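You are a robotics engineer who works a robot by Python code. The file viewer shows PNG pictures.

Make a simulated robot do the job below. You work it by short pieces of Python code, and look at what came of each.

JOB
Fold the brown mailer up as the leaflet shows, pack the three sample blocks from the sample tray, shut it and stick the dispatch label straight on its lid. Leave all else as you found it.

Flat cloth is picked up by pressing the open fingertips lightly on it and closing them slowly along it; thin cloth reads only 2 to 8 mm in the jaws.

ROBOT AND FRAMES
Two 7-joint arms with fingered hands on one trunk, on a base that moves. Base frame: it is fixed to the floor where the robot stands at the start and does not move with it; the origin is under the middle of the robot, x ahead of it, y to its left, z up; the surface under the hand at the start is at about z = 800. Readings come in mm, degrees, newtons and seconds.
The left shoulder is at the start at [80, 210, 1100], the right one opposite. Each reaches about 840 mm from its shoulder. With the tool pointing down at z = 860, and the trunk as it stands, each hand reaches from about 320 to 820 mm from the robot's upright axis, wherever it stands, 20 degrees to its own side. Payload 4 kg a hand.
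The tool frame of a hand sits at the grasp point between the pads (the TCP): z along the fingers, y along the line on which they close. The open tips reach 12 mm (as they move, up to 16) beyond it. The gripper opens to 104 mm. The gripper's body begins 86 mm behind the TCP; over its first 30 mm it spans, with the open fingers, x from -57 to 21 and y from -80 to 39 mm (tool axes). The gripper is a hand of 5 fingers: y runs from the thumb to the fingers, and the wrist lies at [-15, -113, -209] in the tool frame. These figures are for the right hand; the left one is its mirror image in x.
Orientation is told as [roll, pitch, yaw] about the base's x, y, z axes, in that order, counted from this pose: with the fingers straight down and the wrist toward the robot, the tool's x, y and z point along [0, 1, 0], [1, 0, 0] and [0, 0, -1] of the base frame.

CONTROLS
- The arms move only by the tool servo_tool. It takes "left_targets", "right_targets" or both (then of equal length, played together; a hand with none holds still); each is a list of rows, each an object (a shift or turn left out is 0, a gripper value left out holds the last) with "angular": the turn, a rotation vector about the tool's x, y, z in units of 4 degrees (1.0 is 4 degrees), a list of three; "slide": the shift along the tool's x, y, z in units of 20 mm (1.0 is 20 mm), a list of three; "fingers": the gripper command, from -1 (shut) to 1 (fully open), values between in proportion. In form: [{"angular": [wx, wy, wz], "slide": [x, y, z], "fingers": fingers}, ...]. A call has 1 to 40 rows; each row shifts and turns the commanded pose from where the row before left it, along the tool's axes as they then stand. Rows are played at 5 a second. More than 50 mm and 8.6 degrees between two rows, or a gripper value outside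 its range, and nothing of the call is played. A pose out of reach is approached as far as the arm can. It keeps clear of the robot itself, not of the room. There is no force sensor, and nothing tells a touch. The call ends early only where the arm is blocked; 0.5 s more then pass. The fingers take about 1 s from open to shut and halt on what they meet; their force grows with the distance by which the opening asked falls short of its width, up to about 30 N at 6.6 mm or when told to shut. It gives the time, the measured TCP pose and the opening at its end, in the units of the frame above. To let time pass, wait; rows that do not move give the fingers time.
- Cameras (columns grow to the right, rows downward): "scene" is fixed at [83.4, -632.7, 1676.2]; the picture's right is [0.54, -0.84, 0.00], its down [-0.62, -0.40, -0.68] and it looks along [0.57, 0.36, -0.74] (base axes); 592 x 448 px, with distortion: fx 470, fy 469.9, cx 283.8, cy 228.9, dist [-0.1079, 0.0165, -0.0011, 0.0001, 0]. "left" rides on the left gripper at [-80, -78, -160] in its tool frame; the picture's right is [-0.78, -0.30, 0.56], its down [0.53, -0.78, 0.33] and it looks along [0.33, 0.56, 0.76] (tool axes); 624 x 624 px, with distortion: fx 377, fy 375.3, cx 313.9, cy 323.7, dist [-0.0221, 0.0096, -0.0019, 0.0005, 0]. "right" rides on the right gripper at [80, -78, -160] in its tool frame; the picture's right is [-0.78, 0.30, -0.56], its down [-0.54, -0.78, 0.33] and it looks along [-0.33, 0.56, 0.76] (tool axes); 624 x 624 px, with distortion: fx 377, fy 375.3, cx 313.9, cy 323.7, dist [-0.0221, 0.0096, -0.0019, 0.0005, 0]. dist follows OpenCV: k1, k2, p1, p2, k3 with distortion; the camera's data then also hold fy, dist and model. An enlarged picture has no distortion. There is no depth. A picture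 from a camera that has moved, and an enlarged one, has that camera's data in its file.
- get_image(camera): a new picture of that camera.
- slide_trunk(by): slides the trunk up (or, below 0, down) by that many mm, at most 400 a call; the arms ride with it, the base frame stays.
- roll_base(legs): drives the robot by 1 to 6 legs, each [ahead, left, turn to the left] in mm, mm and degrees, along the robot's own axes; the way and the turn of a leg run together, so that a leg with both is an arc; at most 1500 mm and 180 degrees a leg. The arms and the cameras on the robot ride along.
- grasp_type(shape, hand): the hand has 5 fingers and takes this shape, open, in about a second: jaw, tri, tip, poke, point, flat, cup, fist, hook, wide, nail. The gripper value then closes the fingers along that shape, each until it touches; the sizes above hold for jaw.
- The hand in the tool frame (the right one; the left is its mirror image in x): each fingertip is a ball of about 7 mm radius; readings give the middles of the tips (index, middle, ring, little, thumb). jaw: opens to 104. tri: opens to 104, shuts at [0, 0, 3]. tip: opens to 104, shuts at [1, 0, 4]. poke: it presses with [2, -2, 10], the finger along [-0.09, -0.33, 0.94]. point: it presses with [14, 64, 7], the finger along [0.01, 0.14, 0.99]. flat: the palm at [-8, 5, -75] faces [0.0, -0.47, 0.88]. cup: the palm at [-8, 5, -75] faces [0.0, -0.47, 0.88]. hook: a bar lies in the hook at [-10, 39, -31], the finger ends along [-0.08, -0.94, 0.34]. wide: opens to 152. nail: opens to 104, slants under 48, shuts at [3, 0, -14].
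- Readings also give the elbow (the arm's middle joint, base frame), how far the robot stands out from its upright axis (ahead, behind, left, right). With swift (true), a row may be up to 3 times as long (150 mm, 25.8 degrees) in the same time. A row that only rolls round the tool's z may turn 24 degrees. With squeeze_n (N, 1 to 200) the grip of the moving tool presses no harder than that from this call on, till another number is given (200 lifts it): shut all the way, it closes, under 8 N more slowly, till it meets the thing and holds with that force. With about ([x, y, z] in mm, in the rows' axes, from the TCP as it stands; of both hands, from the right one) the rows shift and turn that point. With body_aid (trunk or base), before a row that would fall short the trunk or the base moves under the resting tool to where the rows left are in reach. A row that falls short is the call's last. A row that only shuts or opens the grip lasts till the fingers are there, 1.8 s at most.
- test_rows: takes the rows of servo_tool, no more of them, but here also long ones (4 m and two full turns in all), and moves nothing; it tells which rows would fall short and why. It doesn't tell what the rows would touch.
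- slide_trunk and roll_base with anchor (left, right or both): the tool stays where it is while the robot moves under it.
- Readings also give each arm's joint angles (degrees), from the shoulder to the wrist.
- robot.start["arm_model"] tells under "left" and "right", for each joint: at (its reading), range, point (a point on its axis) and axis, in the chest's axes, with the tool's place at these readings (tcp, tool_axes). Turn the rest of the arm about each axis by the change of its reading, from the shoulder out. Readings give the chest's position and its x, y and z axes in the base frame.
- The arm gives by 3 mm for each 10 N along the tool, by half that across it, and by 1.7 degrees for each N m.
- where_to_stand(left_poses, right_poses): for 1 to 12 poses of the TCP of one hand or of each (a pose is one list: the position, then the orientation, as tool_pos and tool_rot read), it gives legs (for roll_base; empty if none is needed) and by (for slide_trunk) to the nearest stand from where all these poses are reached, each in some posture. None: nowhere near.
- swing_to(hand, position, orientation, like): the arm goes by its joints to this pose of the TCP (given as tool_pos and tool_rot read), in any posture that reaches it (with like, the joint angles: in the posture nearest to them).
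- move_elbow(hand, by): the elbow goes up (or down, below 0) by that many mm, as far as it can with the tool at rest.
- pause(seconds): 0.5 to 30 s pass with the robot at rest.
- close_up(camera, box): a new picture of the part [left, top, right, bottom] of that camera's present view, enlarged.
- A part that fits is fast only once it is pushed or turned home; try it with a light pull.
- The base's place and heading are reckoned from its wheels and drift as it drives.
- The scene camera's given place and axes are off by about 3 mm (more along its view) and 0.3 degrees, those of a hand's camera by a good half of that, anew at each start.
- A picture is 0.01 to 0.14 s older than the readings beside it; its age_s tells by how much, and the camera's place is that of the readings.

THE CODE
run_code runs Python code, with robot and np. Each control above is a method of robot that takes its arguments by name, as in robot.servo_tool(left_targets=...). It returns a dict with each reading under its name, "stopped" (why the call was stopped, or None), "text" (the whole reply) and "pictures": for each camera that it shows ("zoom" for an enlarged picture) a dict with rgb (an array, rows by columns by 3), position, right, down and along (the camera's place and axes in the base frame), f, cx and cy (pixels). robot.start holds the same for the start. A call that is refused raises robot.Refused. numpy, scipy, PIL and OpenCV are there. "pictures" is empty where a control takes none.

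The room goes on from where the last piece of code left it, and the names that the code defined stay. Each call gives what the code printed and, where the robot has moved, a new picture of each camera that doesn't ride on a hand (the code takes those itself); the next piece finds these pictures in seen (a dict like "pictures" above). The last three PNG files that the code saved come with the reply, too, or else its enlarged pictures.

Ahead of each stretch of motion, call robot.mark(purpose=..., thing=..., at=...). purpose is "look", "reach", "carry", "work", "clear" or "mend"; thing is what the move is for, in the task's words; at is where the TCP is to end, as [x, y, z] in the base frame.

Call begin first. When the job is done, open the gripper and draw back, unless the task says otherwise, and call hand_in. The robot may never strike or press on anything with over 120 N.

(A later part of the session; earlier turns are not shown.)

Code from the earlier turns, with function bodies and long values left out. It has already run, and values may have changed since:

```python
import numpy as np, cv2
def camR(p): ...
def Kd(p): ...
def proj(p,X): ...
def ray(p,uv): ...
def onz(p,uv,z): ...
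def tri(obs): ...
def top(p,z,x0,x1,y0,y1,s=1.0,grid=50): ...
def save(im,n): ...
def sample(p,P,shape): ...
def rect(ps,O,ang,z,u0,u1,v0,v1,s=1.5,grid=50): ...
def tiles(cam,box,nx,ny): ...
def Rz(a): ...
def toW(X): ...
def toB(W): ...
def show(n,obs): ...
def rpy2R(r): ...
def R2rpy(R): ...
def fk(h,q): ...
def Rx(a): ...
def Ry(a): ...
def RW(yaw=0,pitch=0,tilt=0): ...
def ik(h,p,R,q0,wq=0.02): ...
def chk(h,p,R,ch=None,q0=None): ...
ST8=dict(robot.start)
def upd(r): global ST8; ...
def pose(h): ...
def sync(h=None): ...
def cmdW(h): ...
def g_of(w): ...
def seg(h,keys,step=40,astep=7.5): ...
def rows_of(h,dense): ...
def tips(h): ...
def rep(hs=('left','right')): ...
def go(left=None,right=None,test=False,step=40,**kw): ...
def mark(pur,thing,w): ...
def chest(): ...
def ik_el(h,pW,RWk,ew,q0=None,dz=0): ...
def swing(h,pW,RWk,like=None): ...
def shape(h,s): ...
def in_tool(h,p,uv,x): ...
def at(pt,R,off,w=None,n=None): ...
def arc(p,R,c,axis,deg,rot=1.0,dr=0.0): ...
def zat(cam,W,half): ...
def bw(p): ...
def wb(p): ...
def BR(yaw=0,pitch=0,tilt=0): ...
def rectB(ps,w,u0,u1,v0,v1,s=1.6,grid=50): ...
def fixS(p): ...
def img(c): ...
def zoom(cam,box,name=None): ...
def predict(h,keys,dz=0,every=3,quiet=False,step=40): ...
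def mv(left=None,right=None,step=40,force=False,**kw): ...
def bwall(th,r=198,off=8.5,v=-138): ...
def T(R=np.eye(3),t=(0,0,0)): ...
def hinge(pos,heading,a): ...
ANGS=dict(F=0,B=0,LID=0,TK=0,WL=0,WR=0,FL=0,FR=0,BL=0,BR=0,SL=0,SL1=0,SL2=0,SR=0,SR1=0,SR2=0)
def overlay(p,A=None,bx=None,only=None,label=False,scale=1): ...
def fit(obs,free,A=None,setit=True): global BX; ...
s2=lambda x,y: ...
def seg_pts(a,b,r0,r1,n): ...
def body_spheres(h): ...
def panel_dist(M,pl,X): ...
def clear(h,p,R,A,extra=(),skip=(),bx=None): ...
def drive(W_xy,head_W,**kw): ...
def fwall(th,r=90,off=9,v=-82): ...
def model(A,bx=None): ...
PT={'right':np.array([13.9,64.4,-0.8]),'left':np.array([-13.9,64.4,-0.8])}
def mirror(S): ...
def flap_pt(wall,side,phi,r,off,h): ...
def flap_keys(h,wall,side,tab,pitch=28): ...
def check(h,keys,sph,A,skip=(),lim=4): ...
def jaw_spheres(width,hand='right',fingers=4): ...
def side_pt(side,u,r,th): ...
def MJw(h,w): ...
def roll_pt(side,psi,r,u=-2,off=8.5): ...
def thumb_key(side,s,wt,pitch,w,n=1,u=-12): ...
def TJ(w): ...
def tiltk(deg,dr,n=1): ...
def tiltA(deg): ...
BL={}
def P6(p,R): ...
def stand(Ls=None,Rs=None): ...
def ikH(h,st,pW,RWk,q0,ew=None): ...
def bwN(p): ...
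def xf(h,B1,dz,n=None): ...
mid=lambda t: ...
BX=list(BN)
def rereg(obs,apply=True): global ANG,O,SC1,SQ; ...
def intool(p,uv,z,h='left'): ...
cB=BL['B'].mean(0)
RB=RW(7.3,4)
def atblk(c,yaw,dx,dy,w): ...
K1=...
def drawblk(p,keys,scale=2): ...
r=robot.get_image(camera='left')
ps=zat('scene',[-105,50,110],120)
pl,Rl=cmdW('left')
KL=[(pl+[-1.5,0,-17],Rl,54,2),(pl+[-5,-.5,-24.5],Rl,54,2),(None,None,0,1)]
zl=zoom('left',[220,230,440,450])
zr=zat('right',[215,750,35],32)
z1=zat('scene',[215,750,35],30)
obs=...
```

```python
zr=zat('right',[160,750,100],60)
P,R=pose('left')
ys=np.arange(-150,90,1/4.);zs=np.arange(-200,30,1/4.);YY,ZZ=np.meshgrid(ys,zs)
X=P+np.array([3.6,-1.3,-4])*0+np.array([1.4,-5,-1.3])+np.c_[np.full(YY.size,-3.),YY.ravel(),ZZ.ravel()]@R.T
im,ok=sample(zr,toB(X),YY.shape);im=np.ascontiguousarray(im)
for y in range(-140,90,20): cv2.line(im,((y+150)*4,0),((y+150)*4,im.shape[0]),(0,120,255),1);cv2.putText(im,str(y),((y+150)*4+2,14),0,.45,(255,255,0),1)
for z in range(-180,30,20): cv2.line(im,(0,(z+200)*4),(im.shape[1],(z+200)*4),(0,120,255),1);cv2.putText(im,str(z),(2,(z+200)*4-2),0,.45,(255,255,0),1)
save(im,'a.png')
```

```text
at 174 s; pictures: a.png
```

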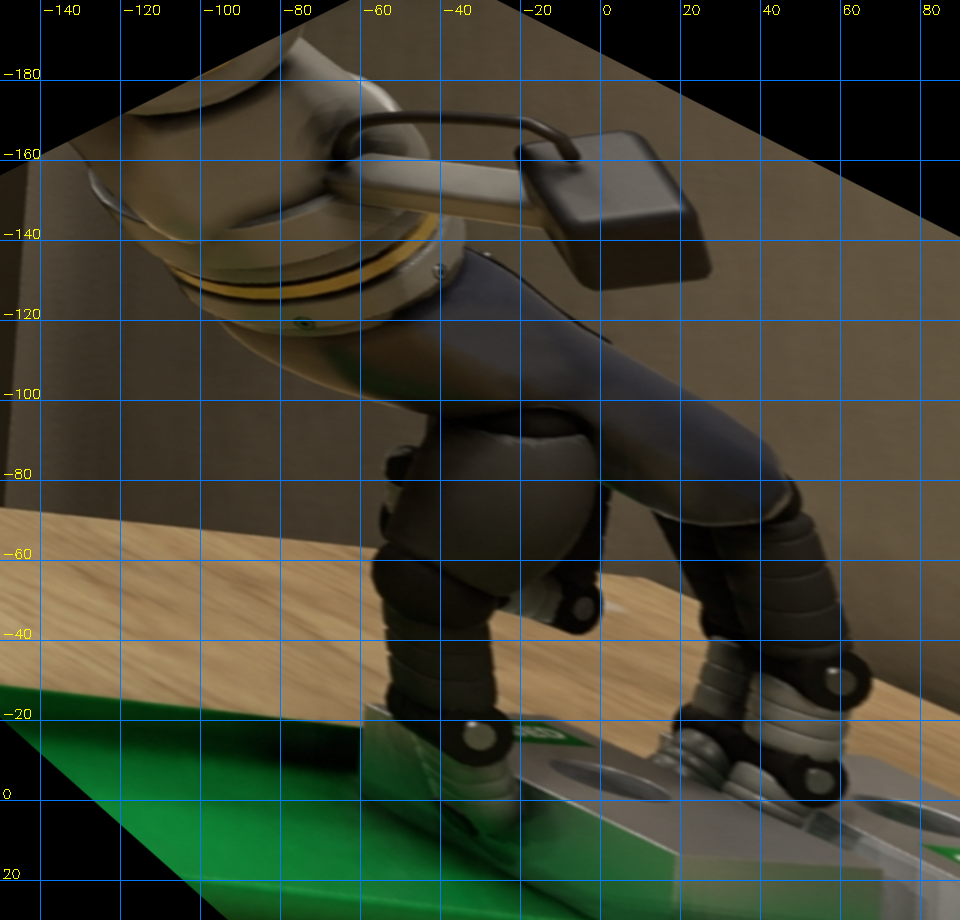

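```python
pl,Rl=cmdW('left');wB=pl[2]
KL=[(pl+[0,0,12],Rl,None,1),(pl+[-4,-2,42],Rl,None,1),([160,700,100],RW(6,4),None),([75,540,138],RW(2,4),None),([-25,360,150],RW(-5,4),None),(bw([-8,150,148]),BR(0,4),None),(bw([-2,70,143]),BR(0,4),None),(bw([0,43,120]),BR(0,4),None,1),(bw([0,43,75]),BR(0,4),None,1)]
print(predict('left',KL,every=5,step=48))
mark('carry','sample block 2',bw([0,41,23]))
mv(left=KL,step=48)
ps=zat('scene',[-100,70,80],70);Lp=img('left')
save(overlay(ps,scale=2),'a.png');save(overlay(Lp,scale=2),'b.png')
```

```text
4 [139. 660. 110.] err 0.0 [ 89.  87. -85.  92.  62. -62.  41.] elb [-237.  833.  285.] wr [ 10. 664. 310.]
9 [ 35. 468. 143.] err 0.0 [ 70.  94. -83. 115.  58. -83.  74.] elb [-157.  777.  320.] wr [-93. 485. 344.]
14 [-54. 278. 149.] err 0.0 [ 30.  98. -85. 109.  58. -98.  96.] elb [-69. 592. 342.] wr [-178.  312.  350.]
19 [-97.  90. 120.] err 0.0 [ -6.  94. -92.  74.  54. -94.  95.] elb [-107.  410.  325.] wr [-219.  131.  321.]
20 [-97.  90.  75.] err 0.0 [ -7.  90. -95.  74.  51. -91.  98.] elb [-107.  408.  302.] wr [-219.  131.  276.]
[]
left W [-99.3  88.3  75.6] err [-2.6 -2.1  0.6] [ 0.2 -0.2 -0.1] grip 40.9 q [ -7.  90. -96.  75.  51. -90.  99.] elb [-108.  408.  308.]
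   tips [[-70.4, 74.2, 74.1], [-66.3, 91.4, 73.9], [-104.6, 114.8, 140.2], [-102.0, 127.0, 145.1], [-125.4, 93.6, 70.4]]
at 179 s; pictures: scene, a.png, b.png
```

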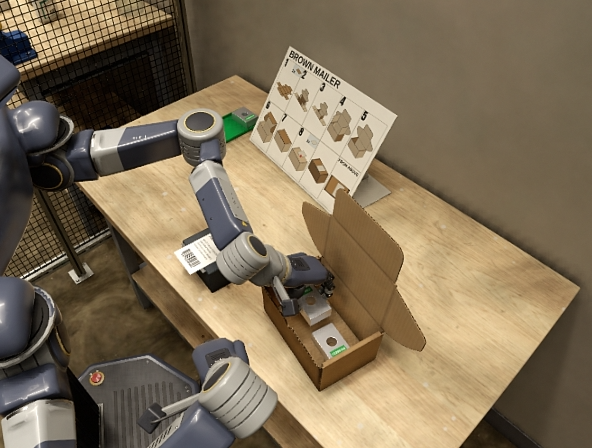

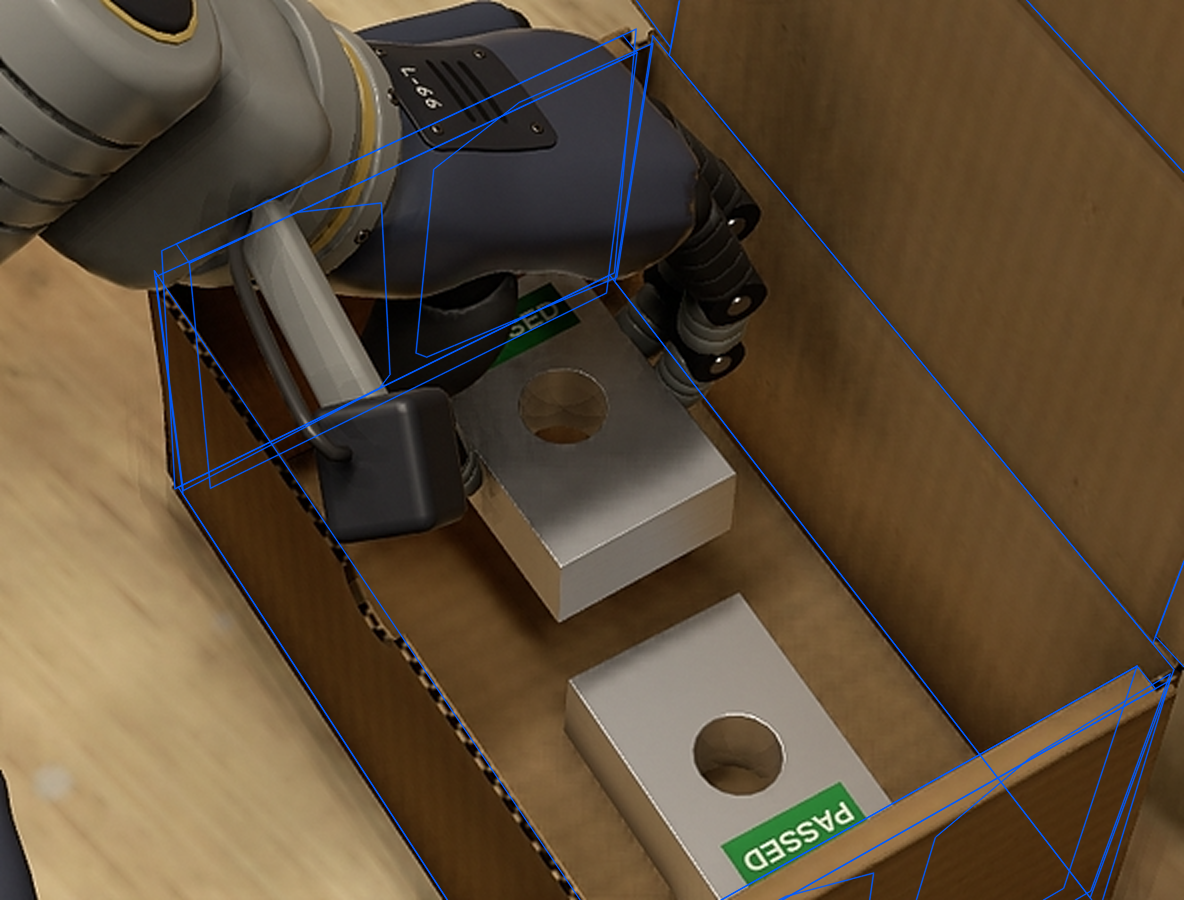

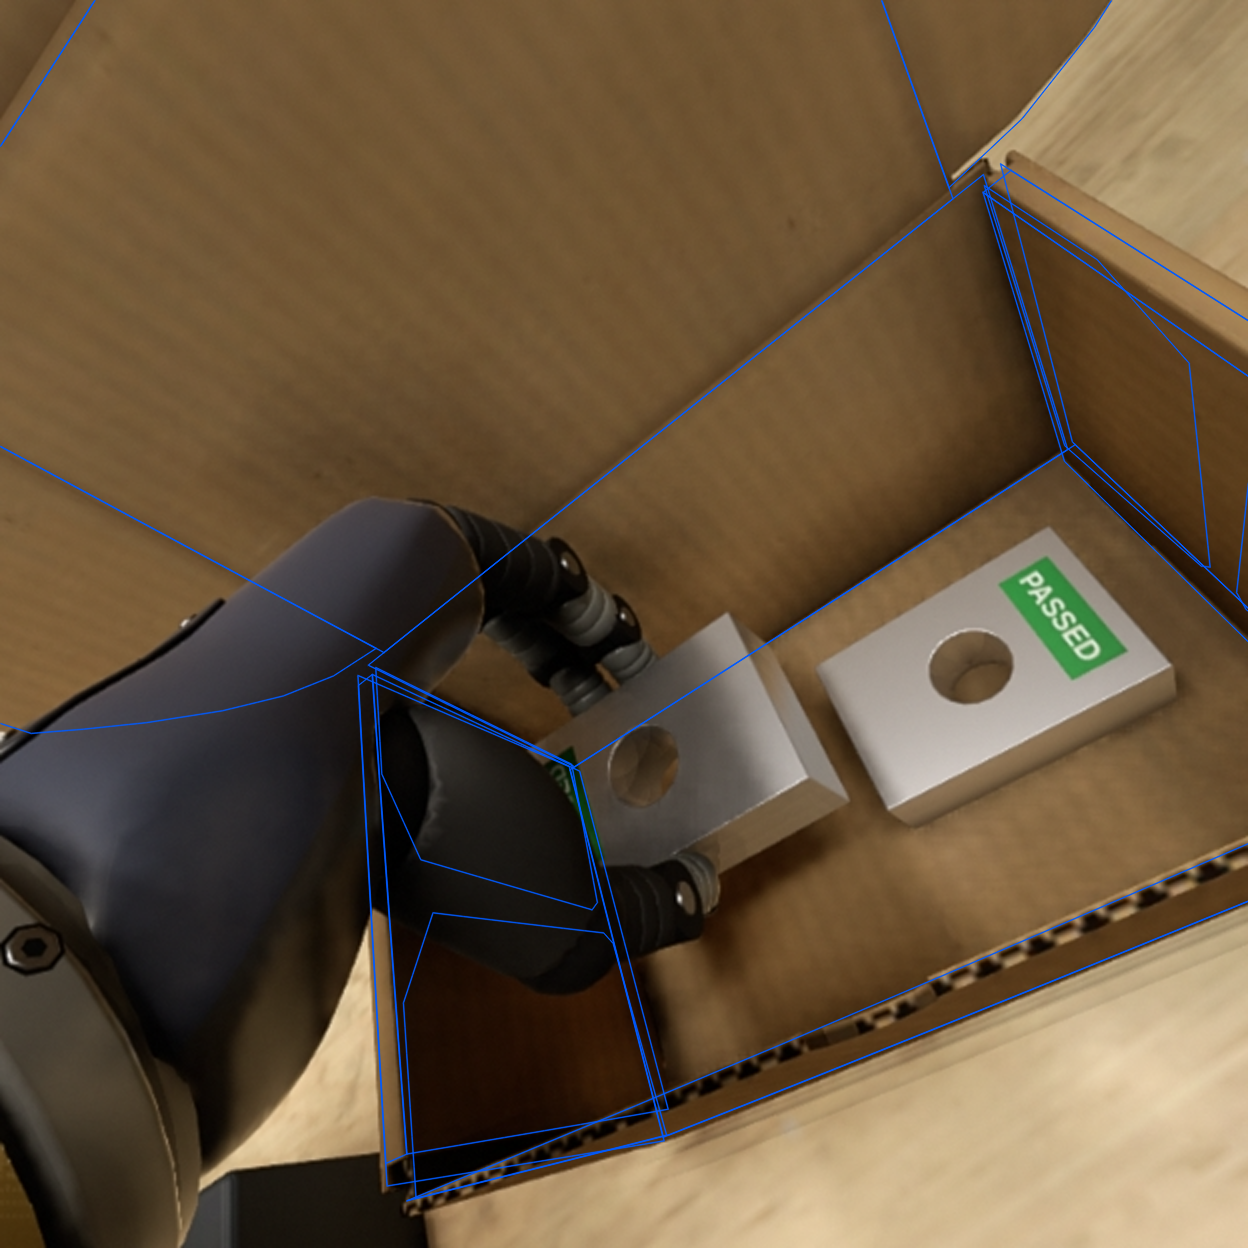

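```python
for n,a,b in [('B top back',(727,614),(735,476)),('B top front',(806,778),(563,566)),('B bot front',(848,799),(561,621)),('A top back',(817,667),(739,594)),('A top front',(888,810),(569,682))]:
    X,res=tri([(Lp,s2(*a)),(ps,s2(*b))]);print(n,wb(toW(X)).round(1),res)
print(wb(pose('left')[0]))
```

```text
B top back [26.6 -1.7 79.4] [0.3 0.3]
B top front [-21.3  -1.1  77. ] [0.2 0.2]
B bot front [-21.6  -2.5  55.1] [0. 0.]
A top back [28.7 -6.8 31.1] [0.1 0.1]
A top front [-19.4  -5.1  28.8] [0.2 0.2]
[-2.11149443 40.38125495 75.6       ]
at 179 s; pictures: none, as the robot has not moved
```

```python
mv(left=[(bw([1,42.5,42]),BR(0,4),None,1),(bw([1,41.5,26]),BR(0,4),None,2)])
ps=zat('scene',[-100,70,60],60);save(overlay(ps,scale=2),'a.png')
mark('clear','sample block 2',bw([-3,50,130]))
mv(left=[(None,None,55,1),(None,None,55,1),(bw([0,41.5,62]),BR(0,4),55,1),(bw([-2,41.5,102]),BR(0,4),56,1),(bw([-5,55,134]),BR(0,4),57,1)],step=45)
cC=BL['C'].mean(0);RC=RW(0,2)
KL=[(bw([-10,150,140]),BR(0,4),58),([-20,360,140],RW(-5,4),60),([100,570,125],RW(-2,3),62),([230,730,80],RC,64),([cC[0]-1,cC[1]+1,50],RC,64,1),([cC[0]-1,cC[1]+1,21.5],RC,63,2)]
print(predict('left',KL,every=5,step=48))
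mark('reach','sample block 3',KL[-1][0])
mv(left=KL,step=48)
z1=zat('scene',[260,750,35],30);save(drawblk(z1,'C'),'b.png')
ps=zat('scene',[-105,50,110],120);save(overlay(ps,scale=2),'c.png')
```

```text
left W [-96.2  88.8  27.1] err [-0.2 -0.   1.1] [ 0.3 -0.2 -0.1] grip 40.9 q [ -7.  84. -99.  73.  46. -86. 102.] elb [-110.  406.  283.]
   tips [[-67.3, 74.7, 25.5], [-63.2, 91.9, 25.3], [-101.4, 115.1, 91.8], [-98.8, 127.3, 96.6], [-122.3, 94.1, 22.0]]
left W [-101.1  101.9  133.9] err [-1.8 -1.3 -0.1] [ 0.3 -0.2 -0.1] grip 56.4 q [ -4.  96. -91.  78.  55. -96.  96.] elb [-100.  420.  338.]
   tips [[-68.3, 86.8, 132.9], [-64.9, 103.4, 131.6], [-107.4, 128.2, 188.6], [-105.7, 140.3, 195.2], [-136.1, 109.5, 128.3]]
4 [-36. 319. 140.] err 0.0 [ 39.  97. -86. 114.  57. -94.  94.] elb [-78. 638. 340.] wr [-162.  349.  341.]
9 [ 60. 500. 130.] err 0.0 [ 76.  93. -86. 111.  58. -74.  64.] elb [-183.  798.  318.] wr [-65. 522. 332.]
14 [178. 666.  98.] err 0.0 [ 83.  86. -86.  78.  69. -57.  27.] elb [-212.  817.  286.] wr [ 56. 683. 302.]
19 [262. 751.  22.] err 0.0 [ 69.  79. -82.  39.  79. -47.  -4.] elb [-159.  769.  243.] wr [141. 766. 227.]
[]
left W [261.1 750.2  25.5] err [-0.4 -0.3  4. ] [ 0.1 -0.1 -0. ] grip 62.9 q [ 71.  78. -80.  41.  77. -48.  -3.] elb [-161.  773.  236.]
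   tips [[299.2, 742.9, 22.3], [300.3, 759.1, 22.4], [251.5, 774.8, 80.5], [251.0, 787.0, 87.0], [222.2, 749.7, 21.3]]
at 189 s; pictures: scene, a.png, b.png, c.png
```

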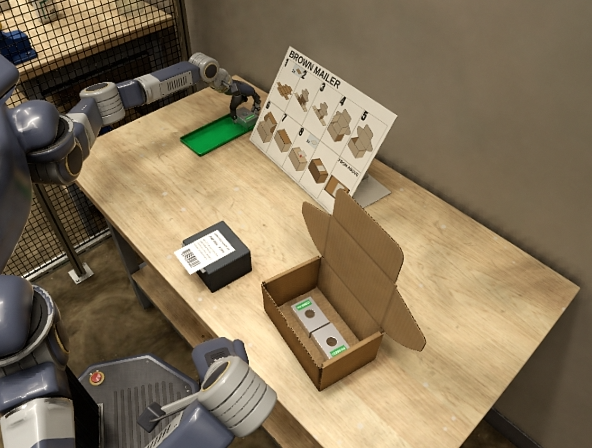

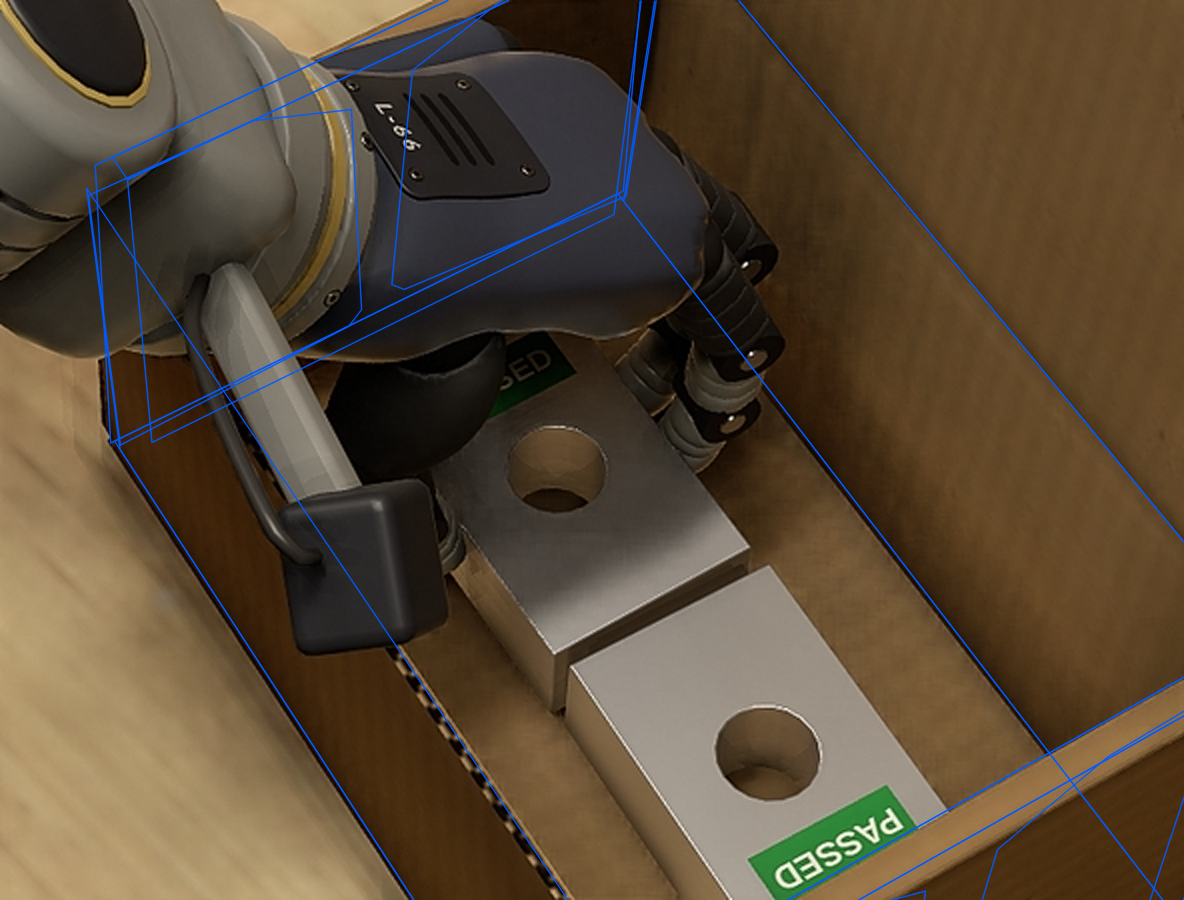

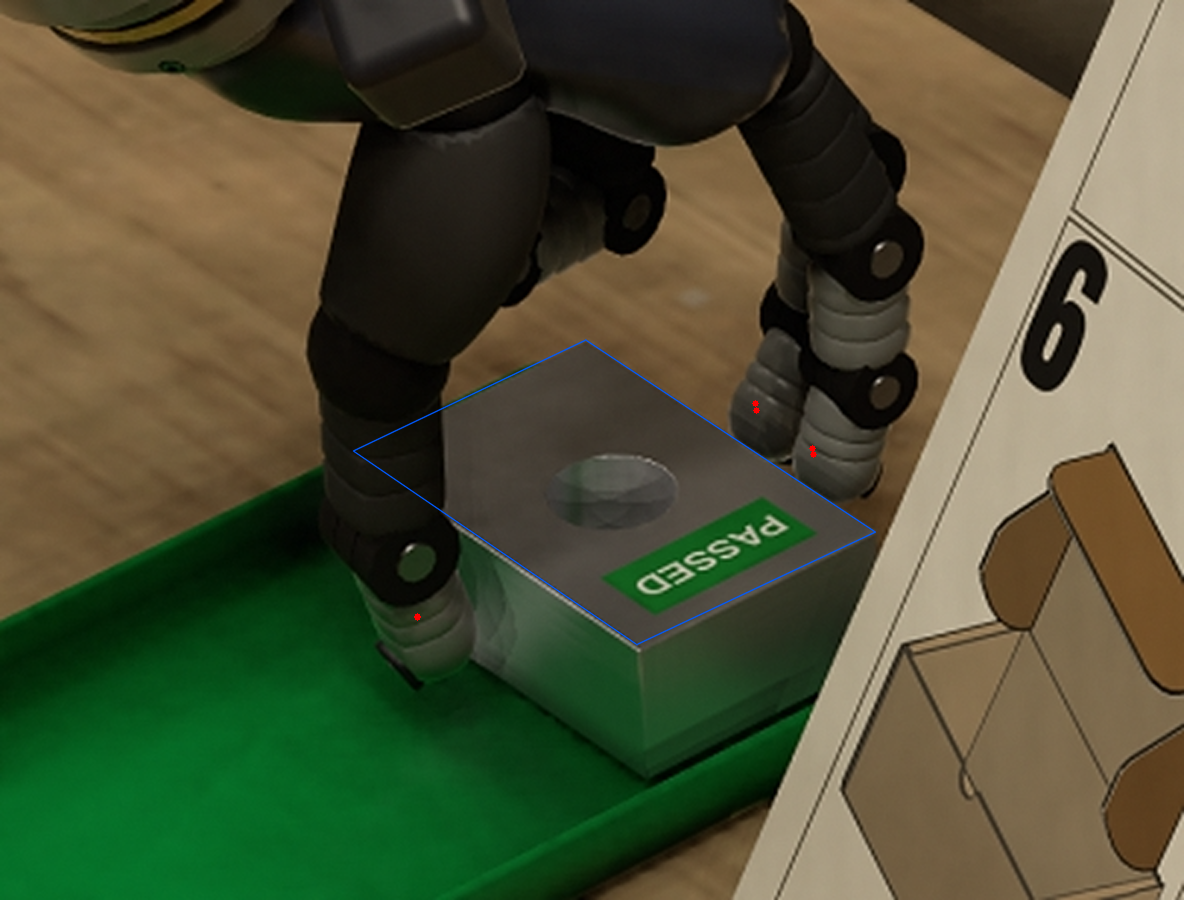

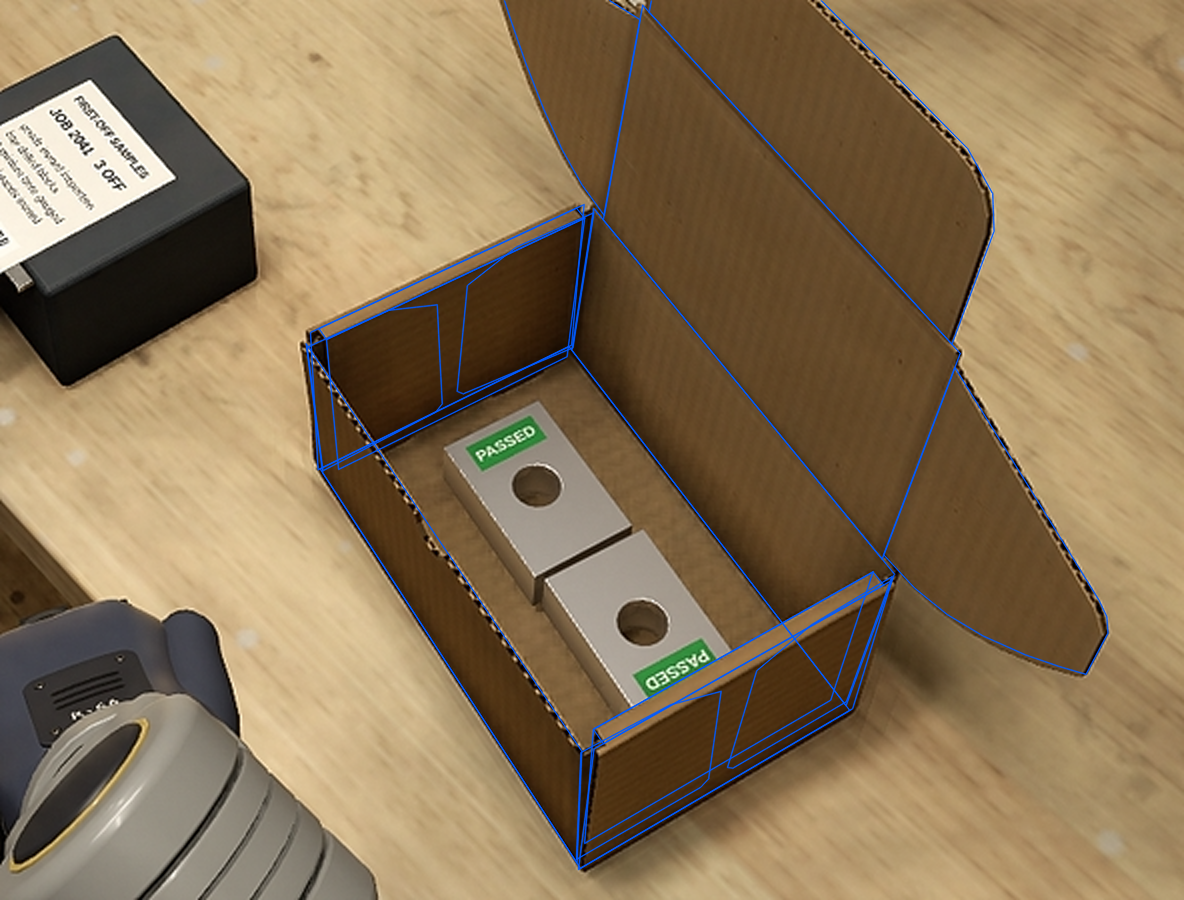

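```python
mv(left=[(None,None,0,1)],squeeze_n=25)
assert 36<ST8['left_grip_width']<50
pl,Rl=cmdW('left')
KL=[(pl+[-2,0,12],Rl,None,1),(pl+[-12,-2,42],Rl,None,1),([190,700,100],RW(0,3),None),([85,540,138],RW(-1,3),None),([-25,360,150],RW(-5,3),None),(bw([-8,150,148]),BR(0,2),None),(bw([-2,40,142]),BR(0,2),None),(bw([0,-1,115]),BR(0,2),None,1),(bw([1,-2,68]),BR(0,2),None,1),(bw([1,-2,51]),BR(0,2),None,2)]
mark('carry','sample block 3',KL[-1][0])
mv(left=KL,step=48)
ps=zat('scene',[-105,45,70],60);Lp=img('left')
save(overlay(ps,scale=2),'a.png');save(overlay(Lp,scale=2),'b.png')
```

```text
left W [260.8 750.4  25.5] err [-0.7 -0.1  4. ] [ 0.1 -0.1 -0. ] grip 40.4 q [ 71.  78. -80.  41.  77. -48.  -3.] elb [-164.  774.  241.]
   tips [[289.2, 742.6, 22.5], [288.5, 759.8, 22.2], [251.1, 775.0, 86.5], [249.2, 785.9, 92.3], [230.3, 750.9, 21.5]]
left W [-107.    43.    51.6] err [-2.2 -3.1  0.6] [0.2 0.2 0.2] grip 39.1 q [-15.  86. -95.  60.  50. -87.  96.] elb [-131.  370.  290.]
   tips [[-80.0, 28.7, 48.9], [-77.9, 44.9, 47.9], [-109.1, 69.1, 116.9], [-107.9, 80.8, 122.4], [-136.3, 49.7, 47.9]]
at 196 s; pictures: scene, a.png, b.png
```

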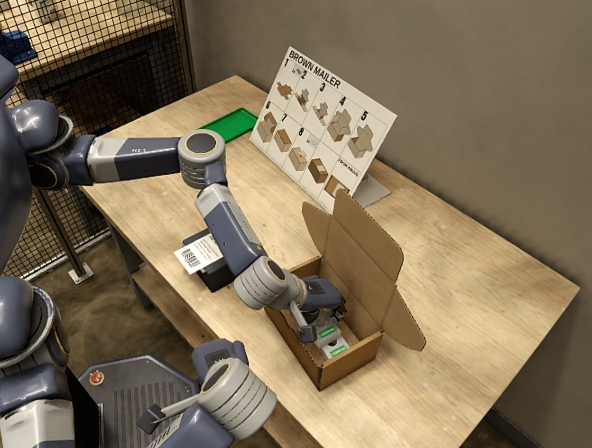

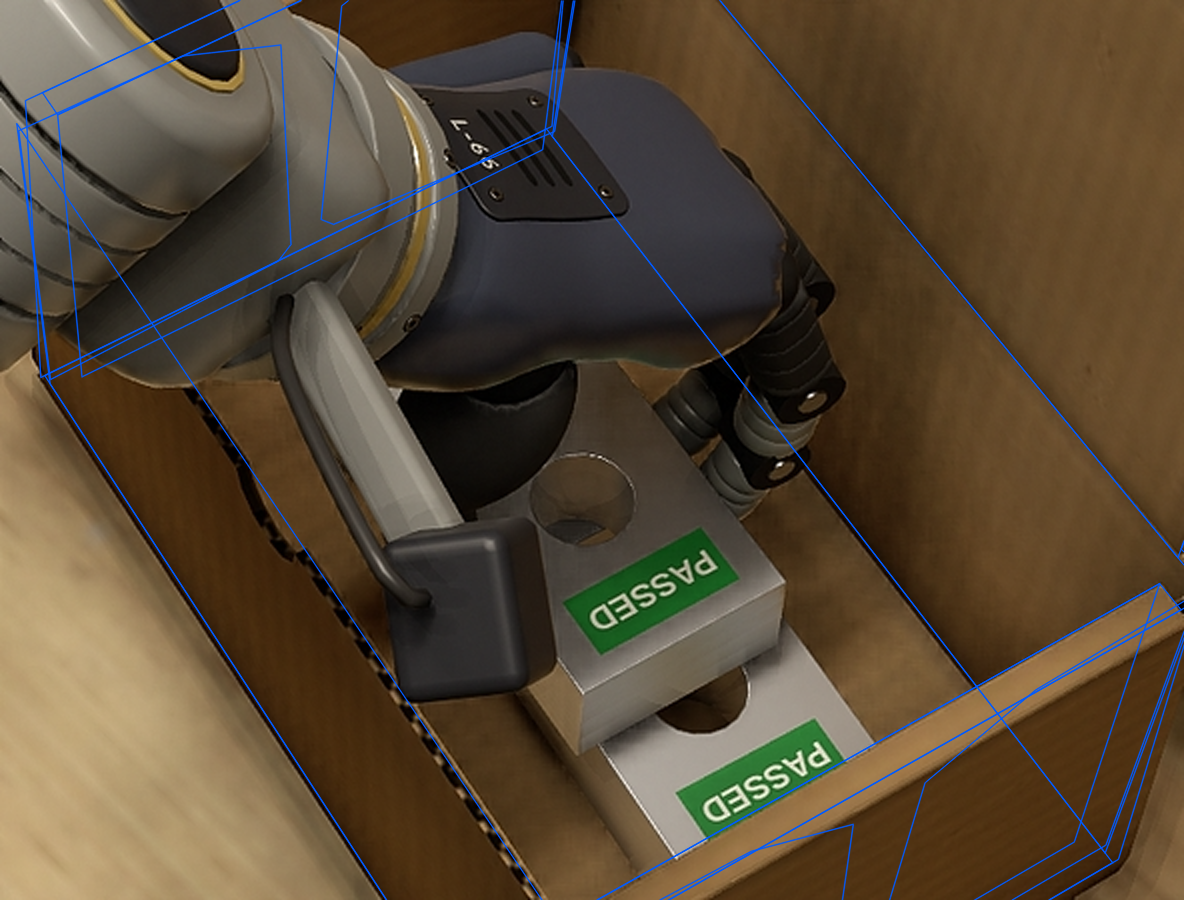

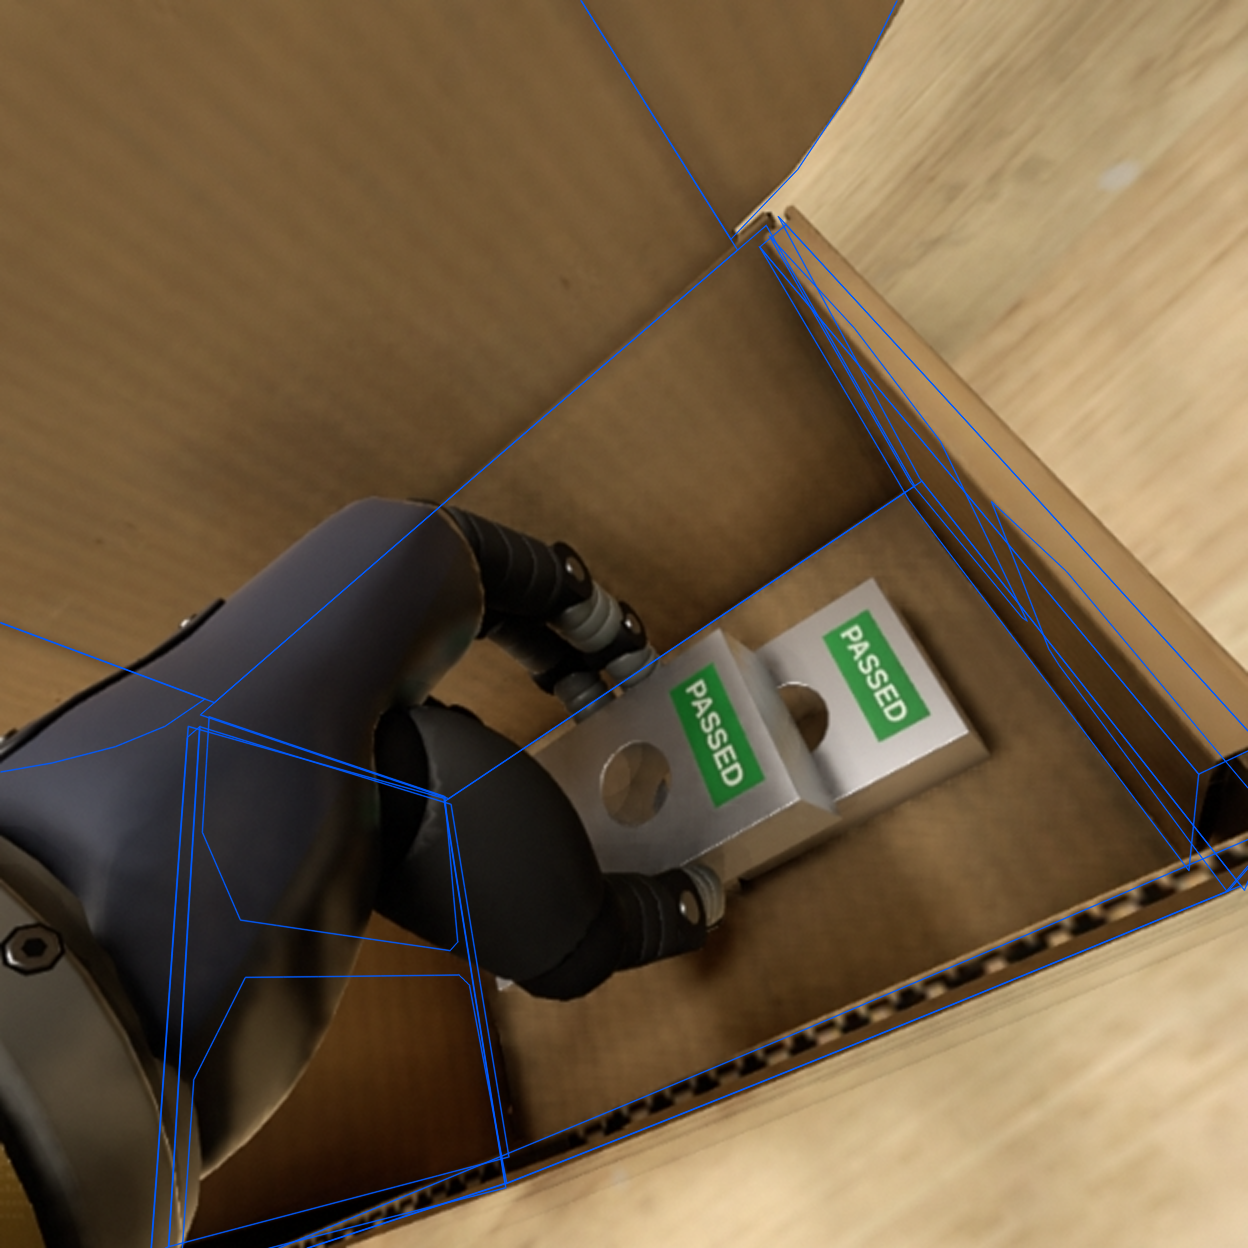

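```python
def pan_pt(name,xy,off,**kw):
    M=model(dict(ANGS,**kw))[name][0];return (M@np.array([xy[0],xy[1],-off,1.]))[:3]
def wing_pt(side,phi,r=75,y=68,off=8.3,**kw):
    n='WL' if side>0 else 'WR';return pan_pt(n,(r,-side*y),off,**{n:phi},**kw)
print(wb(wing_pt(-1,0)),wb(wing_pt(-1,90)),wb(wing_pt(1,135)))
def lidA(theta): return 180-ANGS['B']-theta   # LID angle for a lid that stands theta degrees from shut
def tuck_key(theta,phi,r=38,v=10,lead=0,w=None,n=1):
    return (pan_pt('TK',(r,v),0,LID=lidA(theta),TK=phi),BR(0,90-theta+phi+lead),w,n)
print(wb(tuck_key(94,0)[0]),wb(tuck_key(120,105)[0]))
def stB(d,lat=0,dz=0,hd=0): return tuple(bw([-d,lat,0])[:2])+(BX[2]+hd,dz)
hR='right';hL='left'
for st in [stB(520,0,0),stB(520,0,110)]:
    print(np.round(st));q=np.array([40,80,-70,100,50,-100,70.])
    for k in [tuck_key(94,0,lead=8),tuck_key(106,50,lead=8),tuck_key(120,105,lead=5),tuck_key(94,60)]: q=ikH('left',st,k[0],k[1],q,240+st[3])
    for phi,yw in [(0,85),(90,80),(135,65)]:
        k=at(wing_pt(1,phi),BR(-yw,30),PT[hL]);q=ikH('left',st,k[0],k[1],q,240+st[3])
    k=at(bw([-62,40,125]),BR(-65,30),PT[hL]);q=ikH('left',st,k[0],k[1],q,240+st[3])
    print(' right');q=np.array([50,79,-66,60,110,-80,-60.])
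    for phi,yw in [(0,85),(90,80),(135,65)]:
        k=at(wing_pt(-1,phi),BR(yw,30),PT[hR]);q=ikH('right',st,k[0],k[1],q,240+st[3])
    for th in (94,40,0):
        k=at(pan_pt('LID',(105,-40),8,LID=lidA(th)),BR(88,30),PT[hR]);q=ikH('right',st,k[0],k[1],q,240+st[3])
```

```text
[  84.53212398 -172.          170.83695847] [   1.43262752 -105.3         176.61308927] [ 17.49188466  49.83597769 175.49683257]
[ 83.22110267  10.         270.66814608] [ 99.58171192  10.         225.56158117]
[-615.  153.  -12.    0.]
   [-22.  41. 271.] err 0.0 [  -4.   84.  -37.   69.   23. -106.   38.] elb [-207.  277.  252.] wr [-144.   82.  471.] d 472
   [-19.  41. 260.] err 0.0 [ 15.  79. -72.  99.   5. -85.  69.] elb [-204.  382.  237.] wr [-236.  101.  339.] d 359
   [ -6.  38. 226.] err 0.0 [  16.   77. -109.   90.  -43.  -88.  111.] elb [-204.  385.  239.] wr [-224.   98.  150.] d 396
   [-55.  48. 254.] err 0.0 [ 18.  79. -87. 109. -12. -89.  84.] elb [-206.  399.  241.] wr [-284.  111.  277.] d 317
   [ 32. 254. 138.] err 0.0 [ 34.  82. -72.  24. -43.  96.  88.] elb [-229.  475.  253.] wr [ 71. 454. 262.] d 579
   [-67. 207. 143.] err 0.0 [ 56.  79. -82.  74. -40.  68. 105.] elb [-302.  566.  239.] wr [-47. 409. 268.] d 455
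   [-77. 152. 142.] err 0.0 [ 59.  79. -86.  92. -53.  42. 127.] elb [-311.  574.  241.] wr [-110.  352.  267.] d 388
   [-157.  158.   92.] err 0.0 [  70.   78. -100.  109.  -54.   30.  123.] elb [-360.  606.  239.] wr [-190.  359.  216.] d 318
 right
   [ -59. -194.  138.] err 0.0 [ 33.  80. -59.  23. 125. -98. -91.] elb [-382. -284.  239.] wr [-103. -393.  262.] d 580
   [-132. -112.  144.] err 0.0 [ 57.  78. -81.  74. 139. -69. -75.] elb [-489. -346.  237.] wr [-193. -306.  268.] d 457
   [-120.  -57.  143.] err 0.0 [ 59.  79. -86.  92. 127. -42. -54.] elb [-502. -351.  241.] wr [-229. -229.  267.] d 389
   [-28. -65. 175.] err 0.0 [ 26.  81. -62.  37. 128. -85. -78.] elb [-356. -259.  245.] wr [ -61. -266.  299.] d 557
   [-117.  -47.  144.] err 0.0 [ 46.  79. -80.  70. 139. -70. -75.] elb [-439. -324.  238.] wr [-149. -248.  269.] d 469
   [-146.  -41.   79.] err 0.0 [ 51.  78. -95.  76. 147. -61. -86.] elb [-462. -336.  238.] wr [-179. -242.  203.] d 449
[-615.  153.  -12.  110.]
   [-22.  41. 271.] err 0.0 [  9.  81. -64.  77.  39. -90.  55.] elb [-201.  352.  352.] wr [-144.   82.  471.] d 444
   [-19.  41. 260.] err 0.0 [ 18.  78. -95.  98.  -2. -80.  91.] elb [-207.  400.  349.] wr [-236.  101.  339.] d 364
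   [ -6.  38. 226.] err 0.0 [   5.   76. -130.   76.  -34. -100.  132.] elb [-203.  324.  347.] wr [-224.   98.  150.] d 449
   [-55.  48. 254.] err 0.0 [  17.   78. -109.  103.  -20.  -91.  105.] elb [-205.  391.  352.] wr [-284.  111.  277.] d 342
   [ 32. 254. 138.] err 0.0 [  26.   77. -108.    8.  -10.   96.   71.] elb [-217.  439.  347.] wr [ 71. 454. 262.] d 596
   [-67. 207. 143.] err 0.0 [  54.   78. -103.   68.  -24.   60.   83.] elb [-293.  559.  352.] wr [-47. 409. 268.] d 476
   [-77. 152. 142.] err 0.0 [  57.   78. -107.   86.  -28.   31.   95.] elb [-303.  567.  351.] wr [-110.  352.  267.] d 412
   [-157.  158.   92.] err 0.0 [  65.   76. -120.   98.  -16.   21.   75.] elb [-334.  590.  344.] wr [-190.  359.  216.] d 362
 right
   [ -59. -194.  138.] err 0.0 [  26.   75.  -81.    6.  143.  -98. -108.] elb [-363. -258.  330.] wr [-103. -393.  262.] d 597
   [-132. -112.  144.] err 0.0 [  55.   77. -102.   67.  155.  -61.  -96.] elb [-481. -343.  348.] wr [-193. -306.  268.] d 477
   [-120.  -57.  143.] err 0.0 [  57.   77. -106.   86.  152.  -32.  -85.] elb [-492. -348.  350.] wr [-229. -229.  267.] d 413
   [-28. -65. 175.] err 0.0 [ 25.  79. -92.  31. 154. -78. -97.] elb [-357. -259.  352.] wr [ -61. -266.  299.] d 568
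   [-117.  -47.  144.] err 0.0 [  44.   77. -102.   64.  156.  -62.  -96.] elb [-430. -320.  349.] wr [-149. -248.  269.] d 488
   [-146.  -41.   79.] err 0.0 [  45.   75. -113.   65.  164.  -57. -108.] elb [-435. -320.  339.] wr [-179. -242.  203.] d 485
at 196 s; pictures: none, as the robot has not moved
```

```python
mark('clear','sample block 3',[60,425,195])
KL=[(None,None,55,1),(None,None,55,1),(bw([0,-2,90]),BR(0,2),55,1),(bw([-4,8,130]),BR(0,2),55,1),(bw([-15,130,160]),BR(-20,6),55),([-30,310,185],RW(-62,14),55),([55,420,190],RW(-100,18),55)]
print(predict('left',KL,every=4,step=45))
check('left',KL,jaw_spheres(55,'left',2),ANGS,lim=8)
mv(left=KL,step=45)
mark('reach','brown mailer lid (wings and tuck flap)',bw([20,290,190]))
shape('left','point');shape('right','tri')
drive(bw([-500,0,0])[:2],BX[2])
ps=zat('scene',[-105,50,150],130);Lp=img('left');Rp=img('right')
save(overlay(ps,scale=2),'a.png');save(overlay(Lp,scale=2),'b.png');save(overlay(Rp,scale=2),'c.png')
```

```text
3 [-108.   57.  130.] err 0.0 [-13.  94. -91.  64.  55. -93.  92.] elb [-125.  380.  329.] wr [-223.   96.  335.]
7 [-81. 205. 165.] err 0.0 [ 28.  97. -83. 108.  56. -80.  74.] elb [-66. 580. 339.] wr [-182.  303.  357.]
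11 [-30. 310. 185.] err 0.0 [ 63.  87. -75. 114.  77. -56.  19.] elb [-130.  747.  284.] wr [-92. 459. 361.]
15 [ 27. 383. 188.] err 0.0 [ 66.  76. -64.  88. 109. -74. -41.] elb [-148.  752.  225.] wr [ 35. 553. 356.]
17 [ 55. 420. 190.] err 0.0 [ 61.  77. -60.  70. 117. -89. -61.] elb [-132.  735.  231.] wr [100. 587. 354.]
[]
left W [ 54.2 418.3 192.5] err [-0.8 -1.7  2.5] [ 0.1 -0.  -0. ] grip 55.8 q [ 63.  80. -64.  71. 122. -87. -62.] elb [-135.  742.  245.]
   tips [[38.5, 385.6, 199.1], [55.5, 382.8, 200.0], [82.4, 436.7, 243.0], [94.3, 438.4, 249.3], [59.0, 450.4, 178.8]]
left point 0.1 [[-14.2, 63.6, -0.7], [10.3, -7.6, -52.5], [25.0, -11.6, -57.0], [38.6, -10.9, -62.9], [-17.6, 33.1, -26.9]]
right tri 101.6 [[7.6, 58.2, 3.1], [-9.1, 58.0, 4.4], [-25.2, -6.8, -52.7], [-36.9, -8.4, -57.6], [-0.2, -59.1, 2.2]]
base [-597.6  154.7 -800. ] -11.249294257034396
left W [-36.6 323.2 192.6] err [-3.2 -4.7  2.6] [0.3 0.  0.5] grip 0.1 q [ 63.  80. -64.  71. 121. -86. -61.] elb [-309.  583.  247.]
   tips [[-43.4, 261.8, 211.8], [-29.4, 348.6, 245.6], [-14.9, 354.8, 248.8], [-3.3, 357.5, 253.8], [-50.6, 299.7, 228.0]]
right W [-328.3 -171.1  158.9] err [ 0.4 -3.9  3.2] [-0.1  0.   0.3] grip 101.1 q [  79.   78.  -66.  106.  121. -101.  -62.] elb [-580. -364.  236.]
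   tips [[-332.3, -112.6, 155.9], [-316.1, -113.2, 155.2], [-304.0, -180.4, 214.4], [-292.7, -182.7, 219.5], [-331.8, -230.1, 156.6]]
at 205 s; pictures: scene, a.png, b.png, c.png
```

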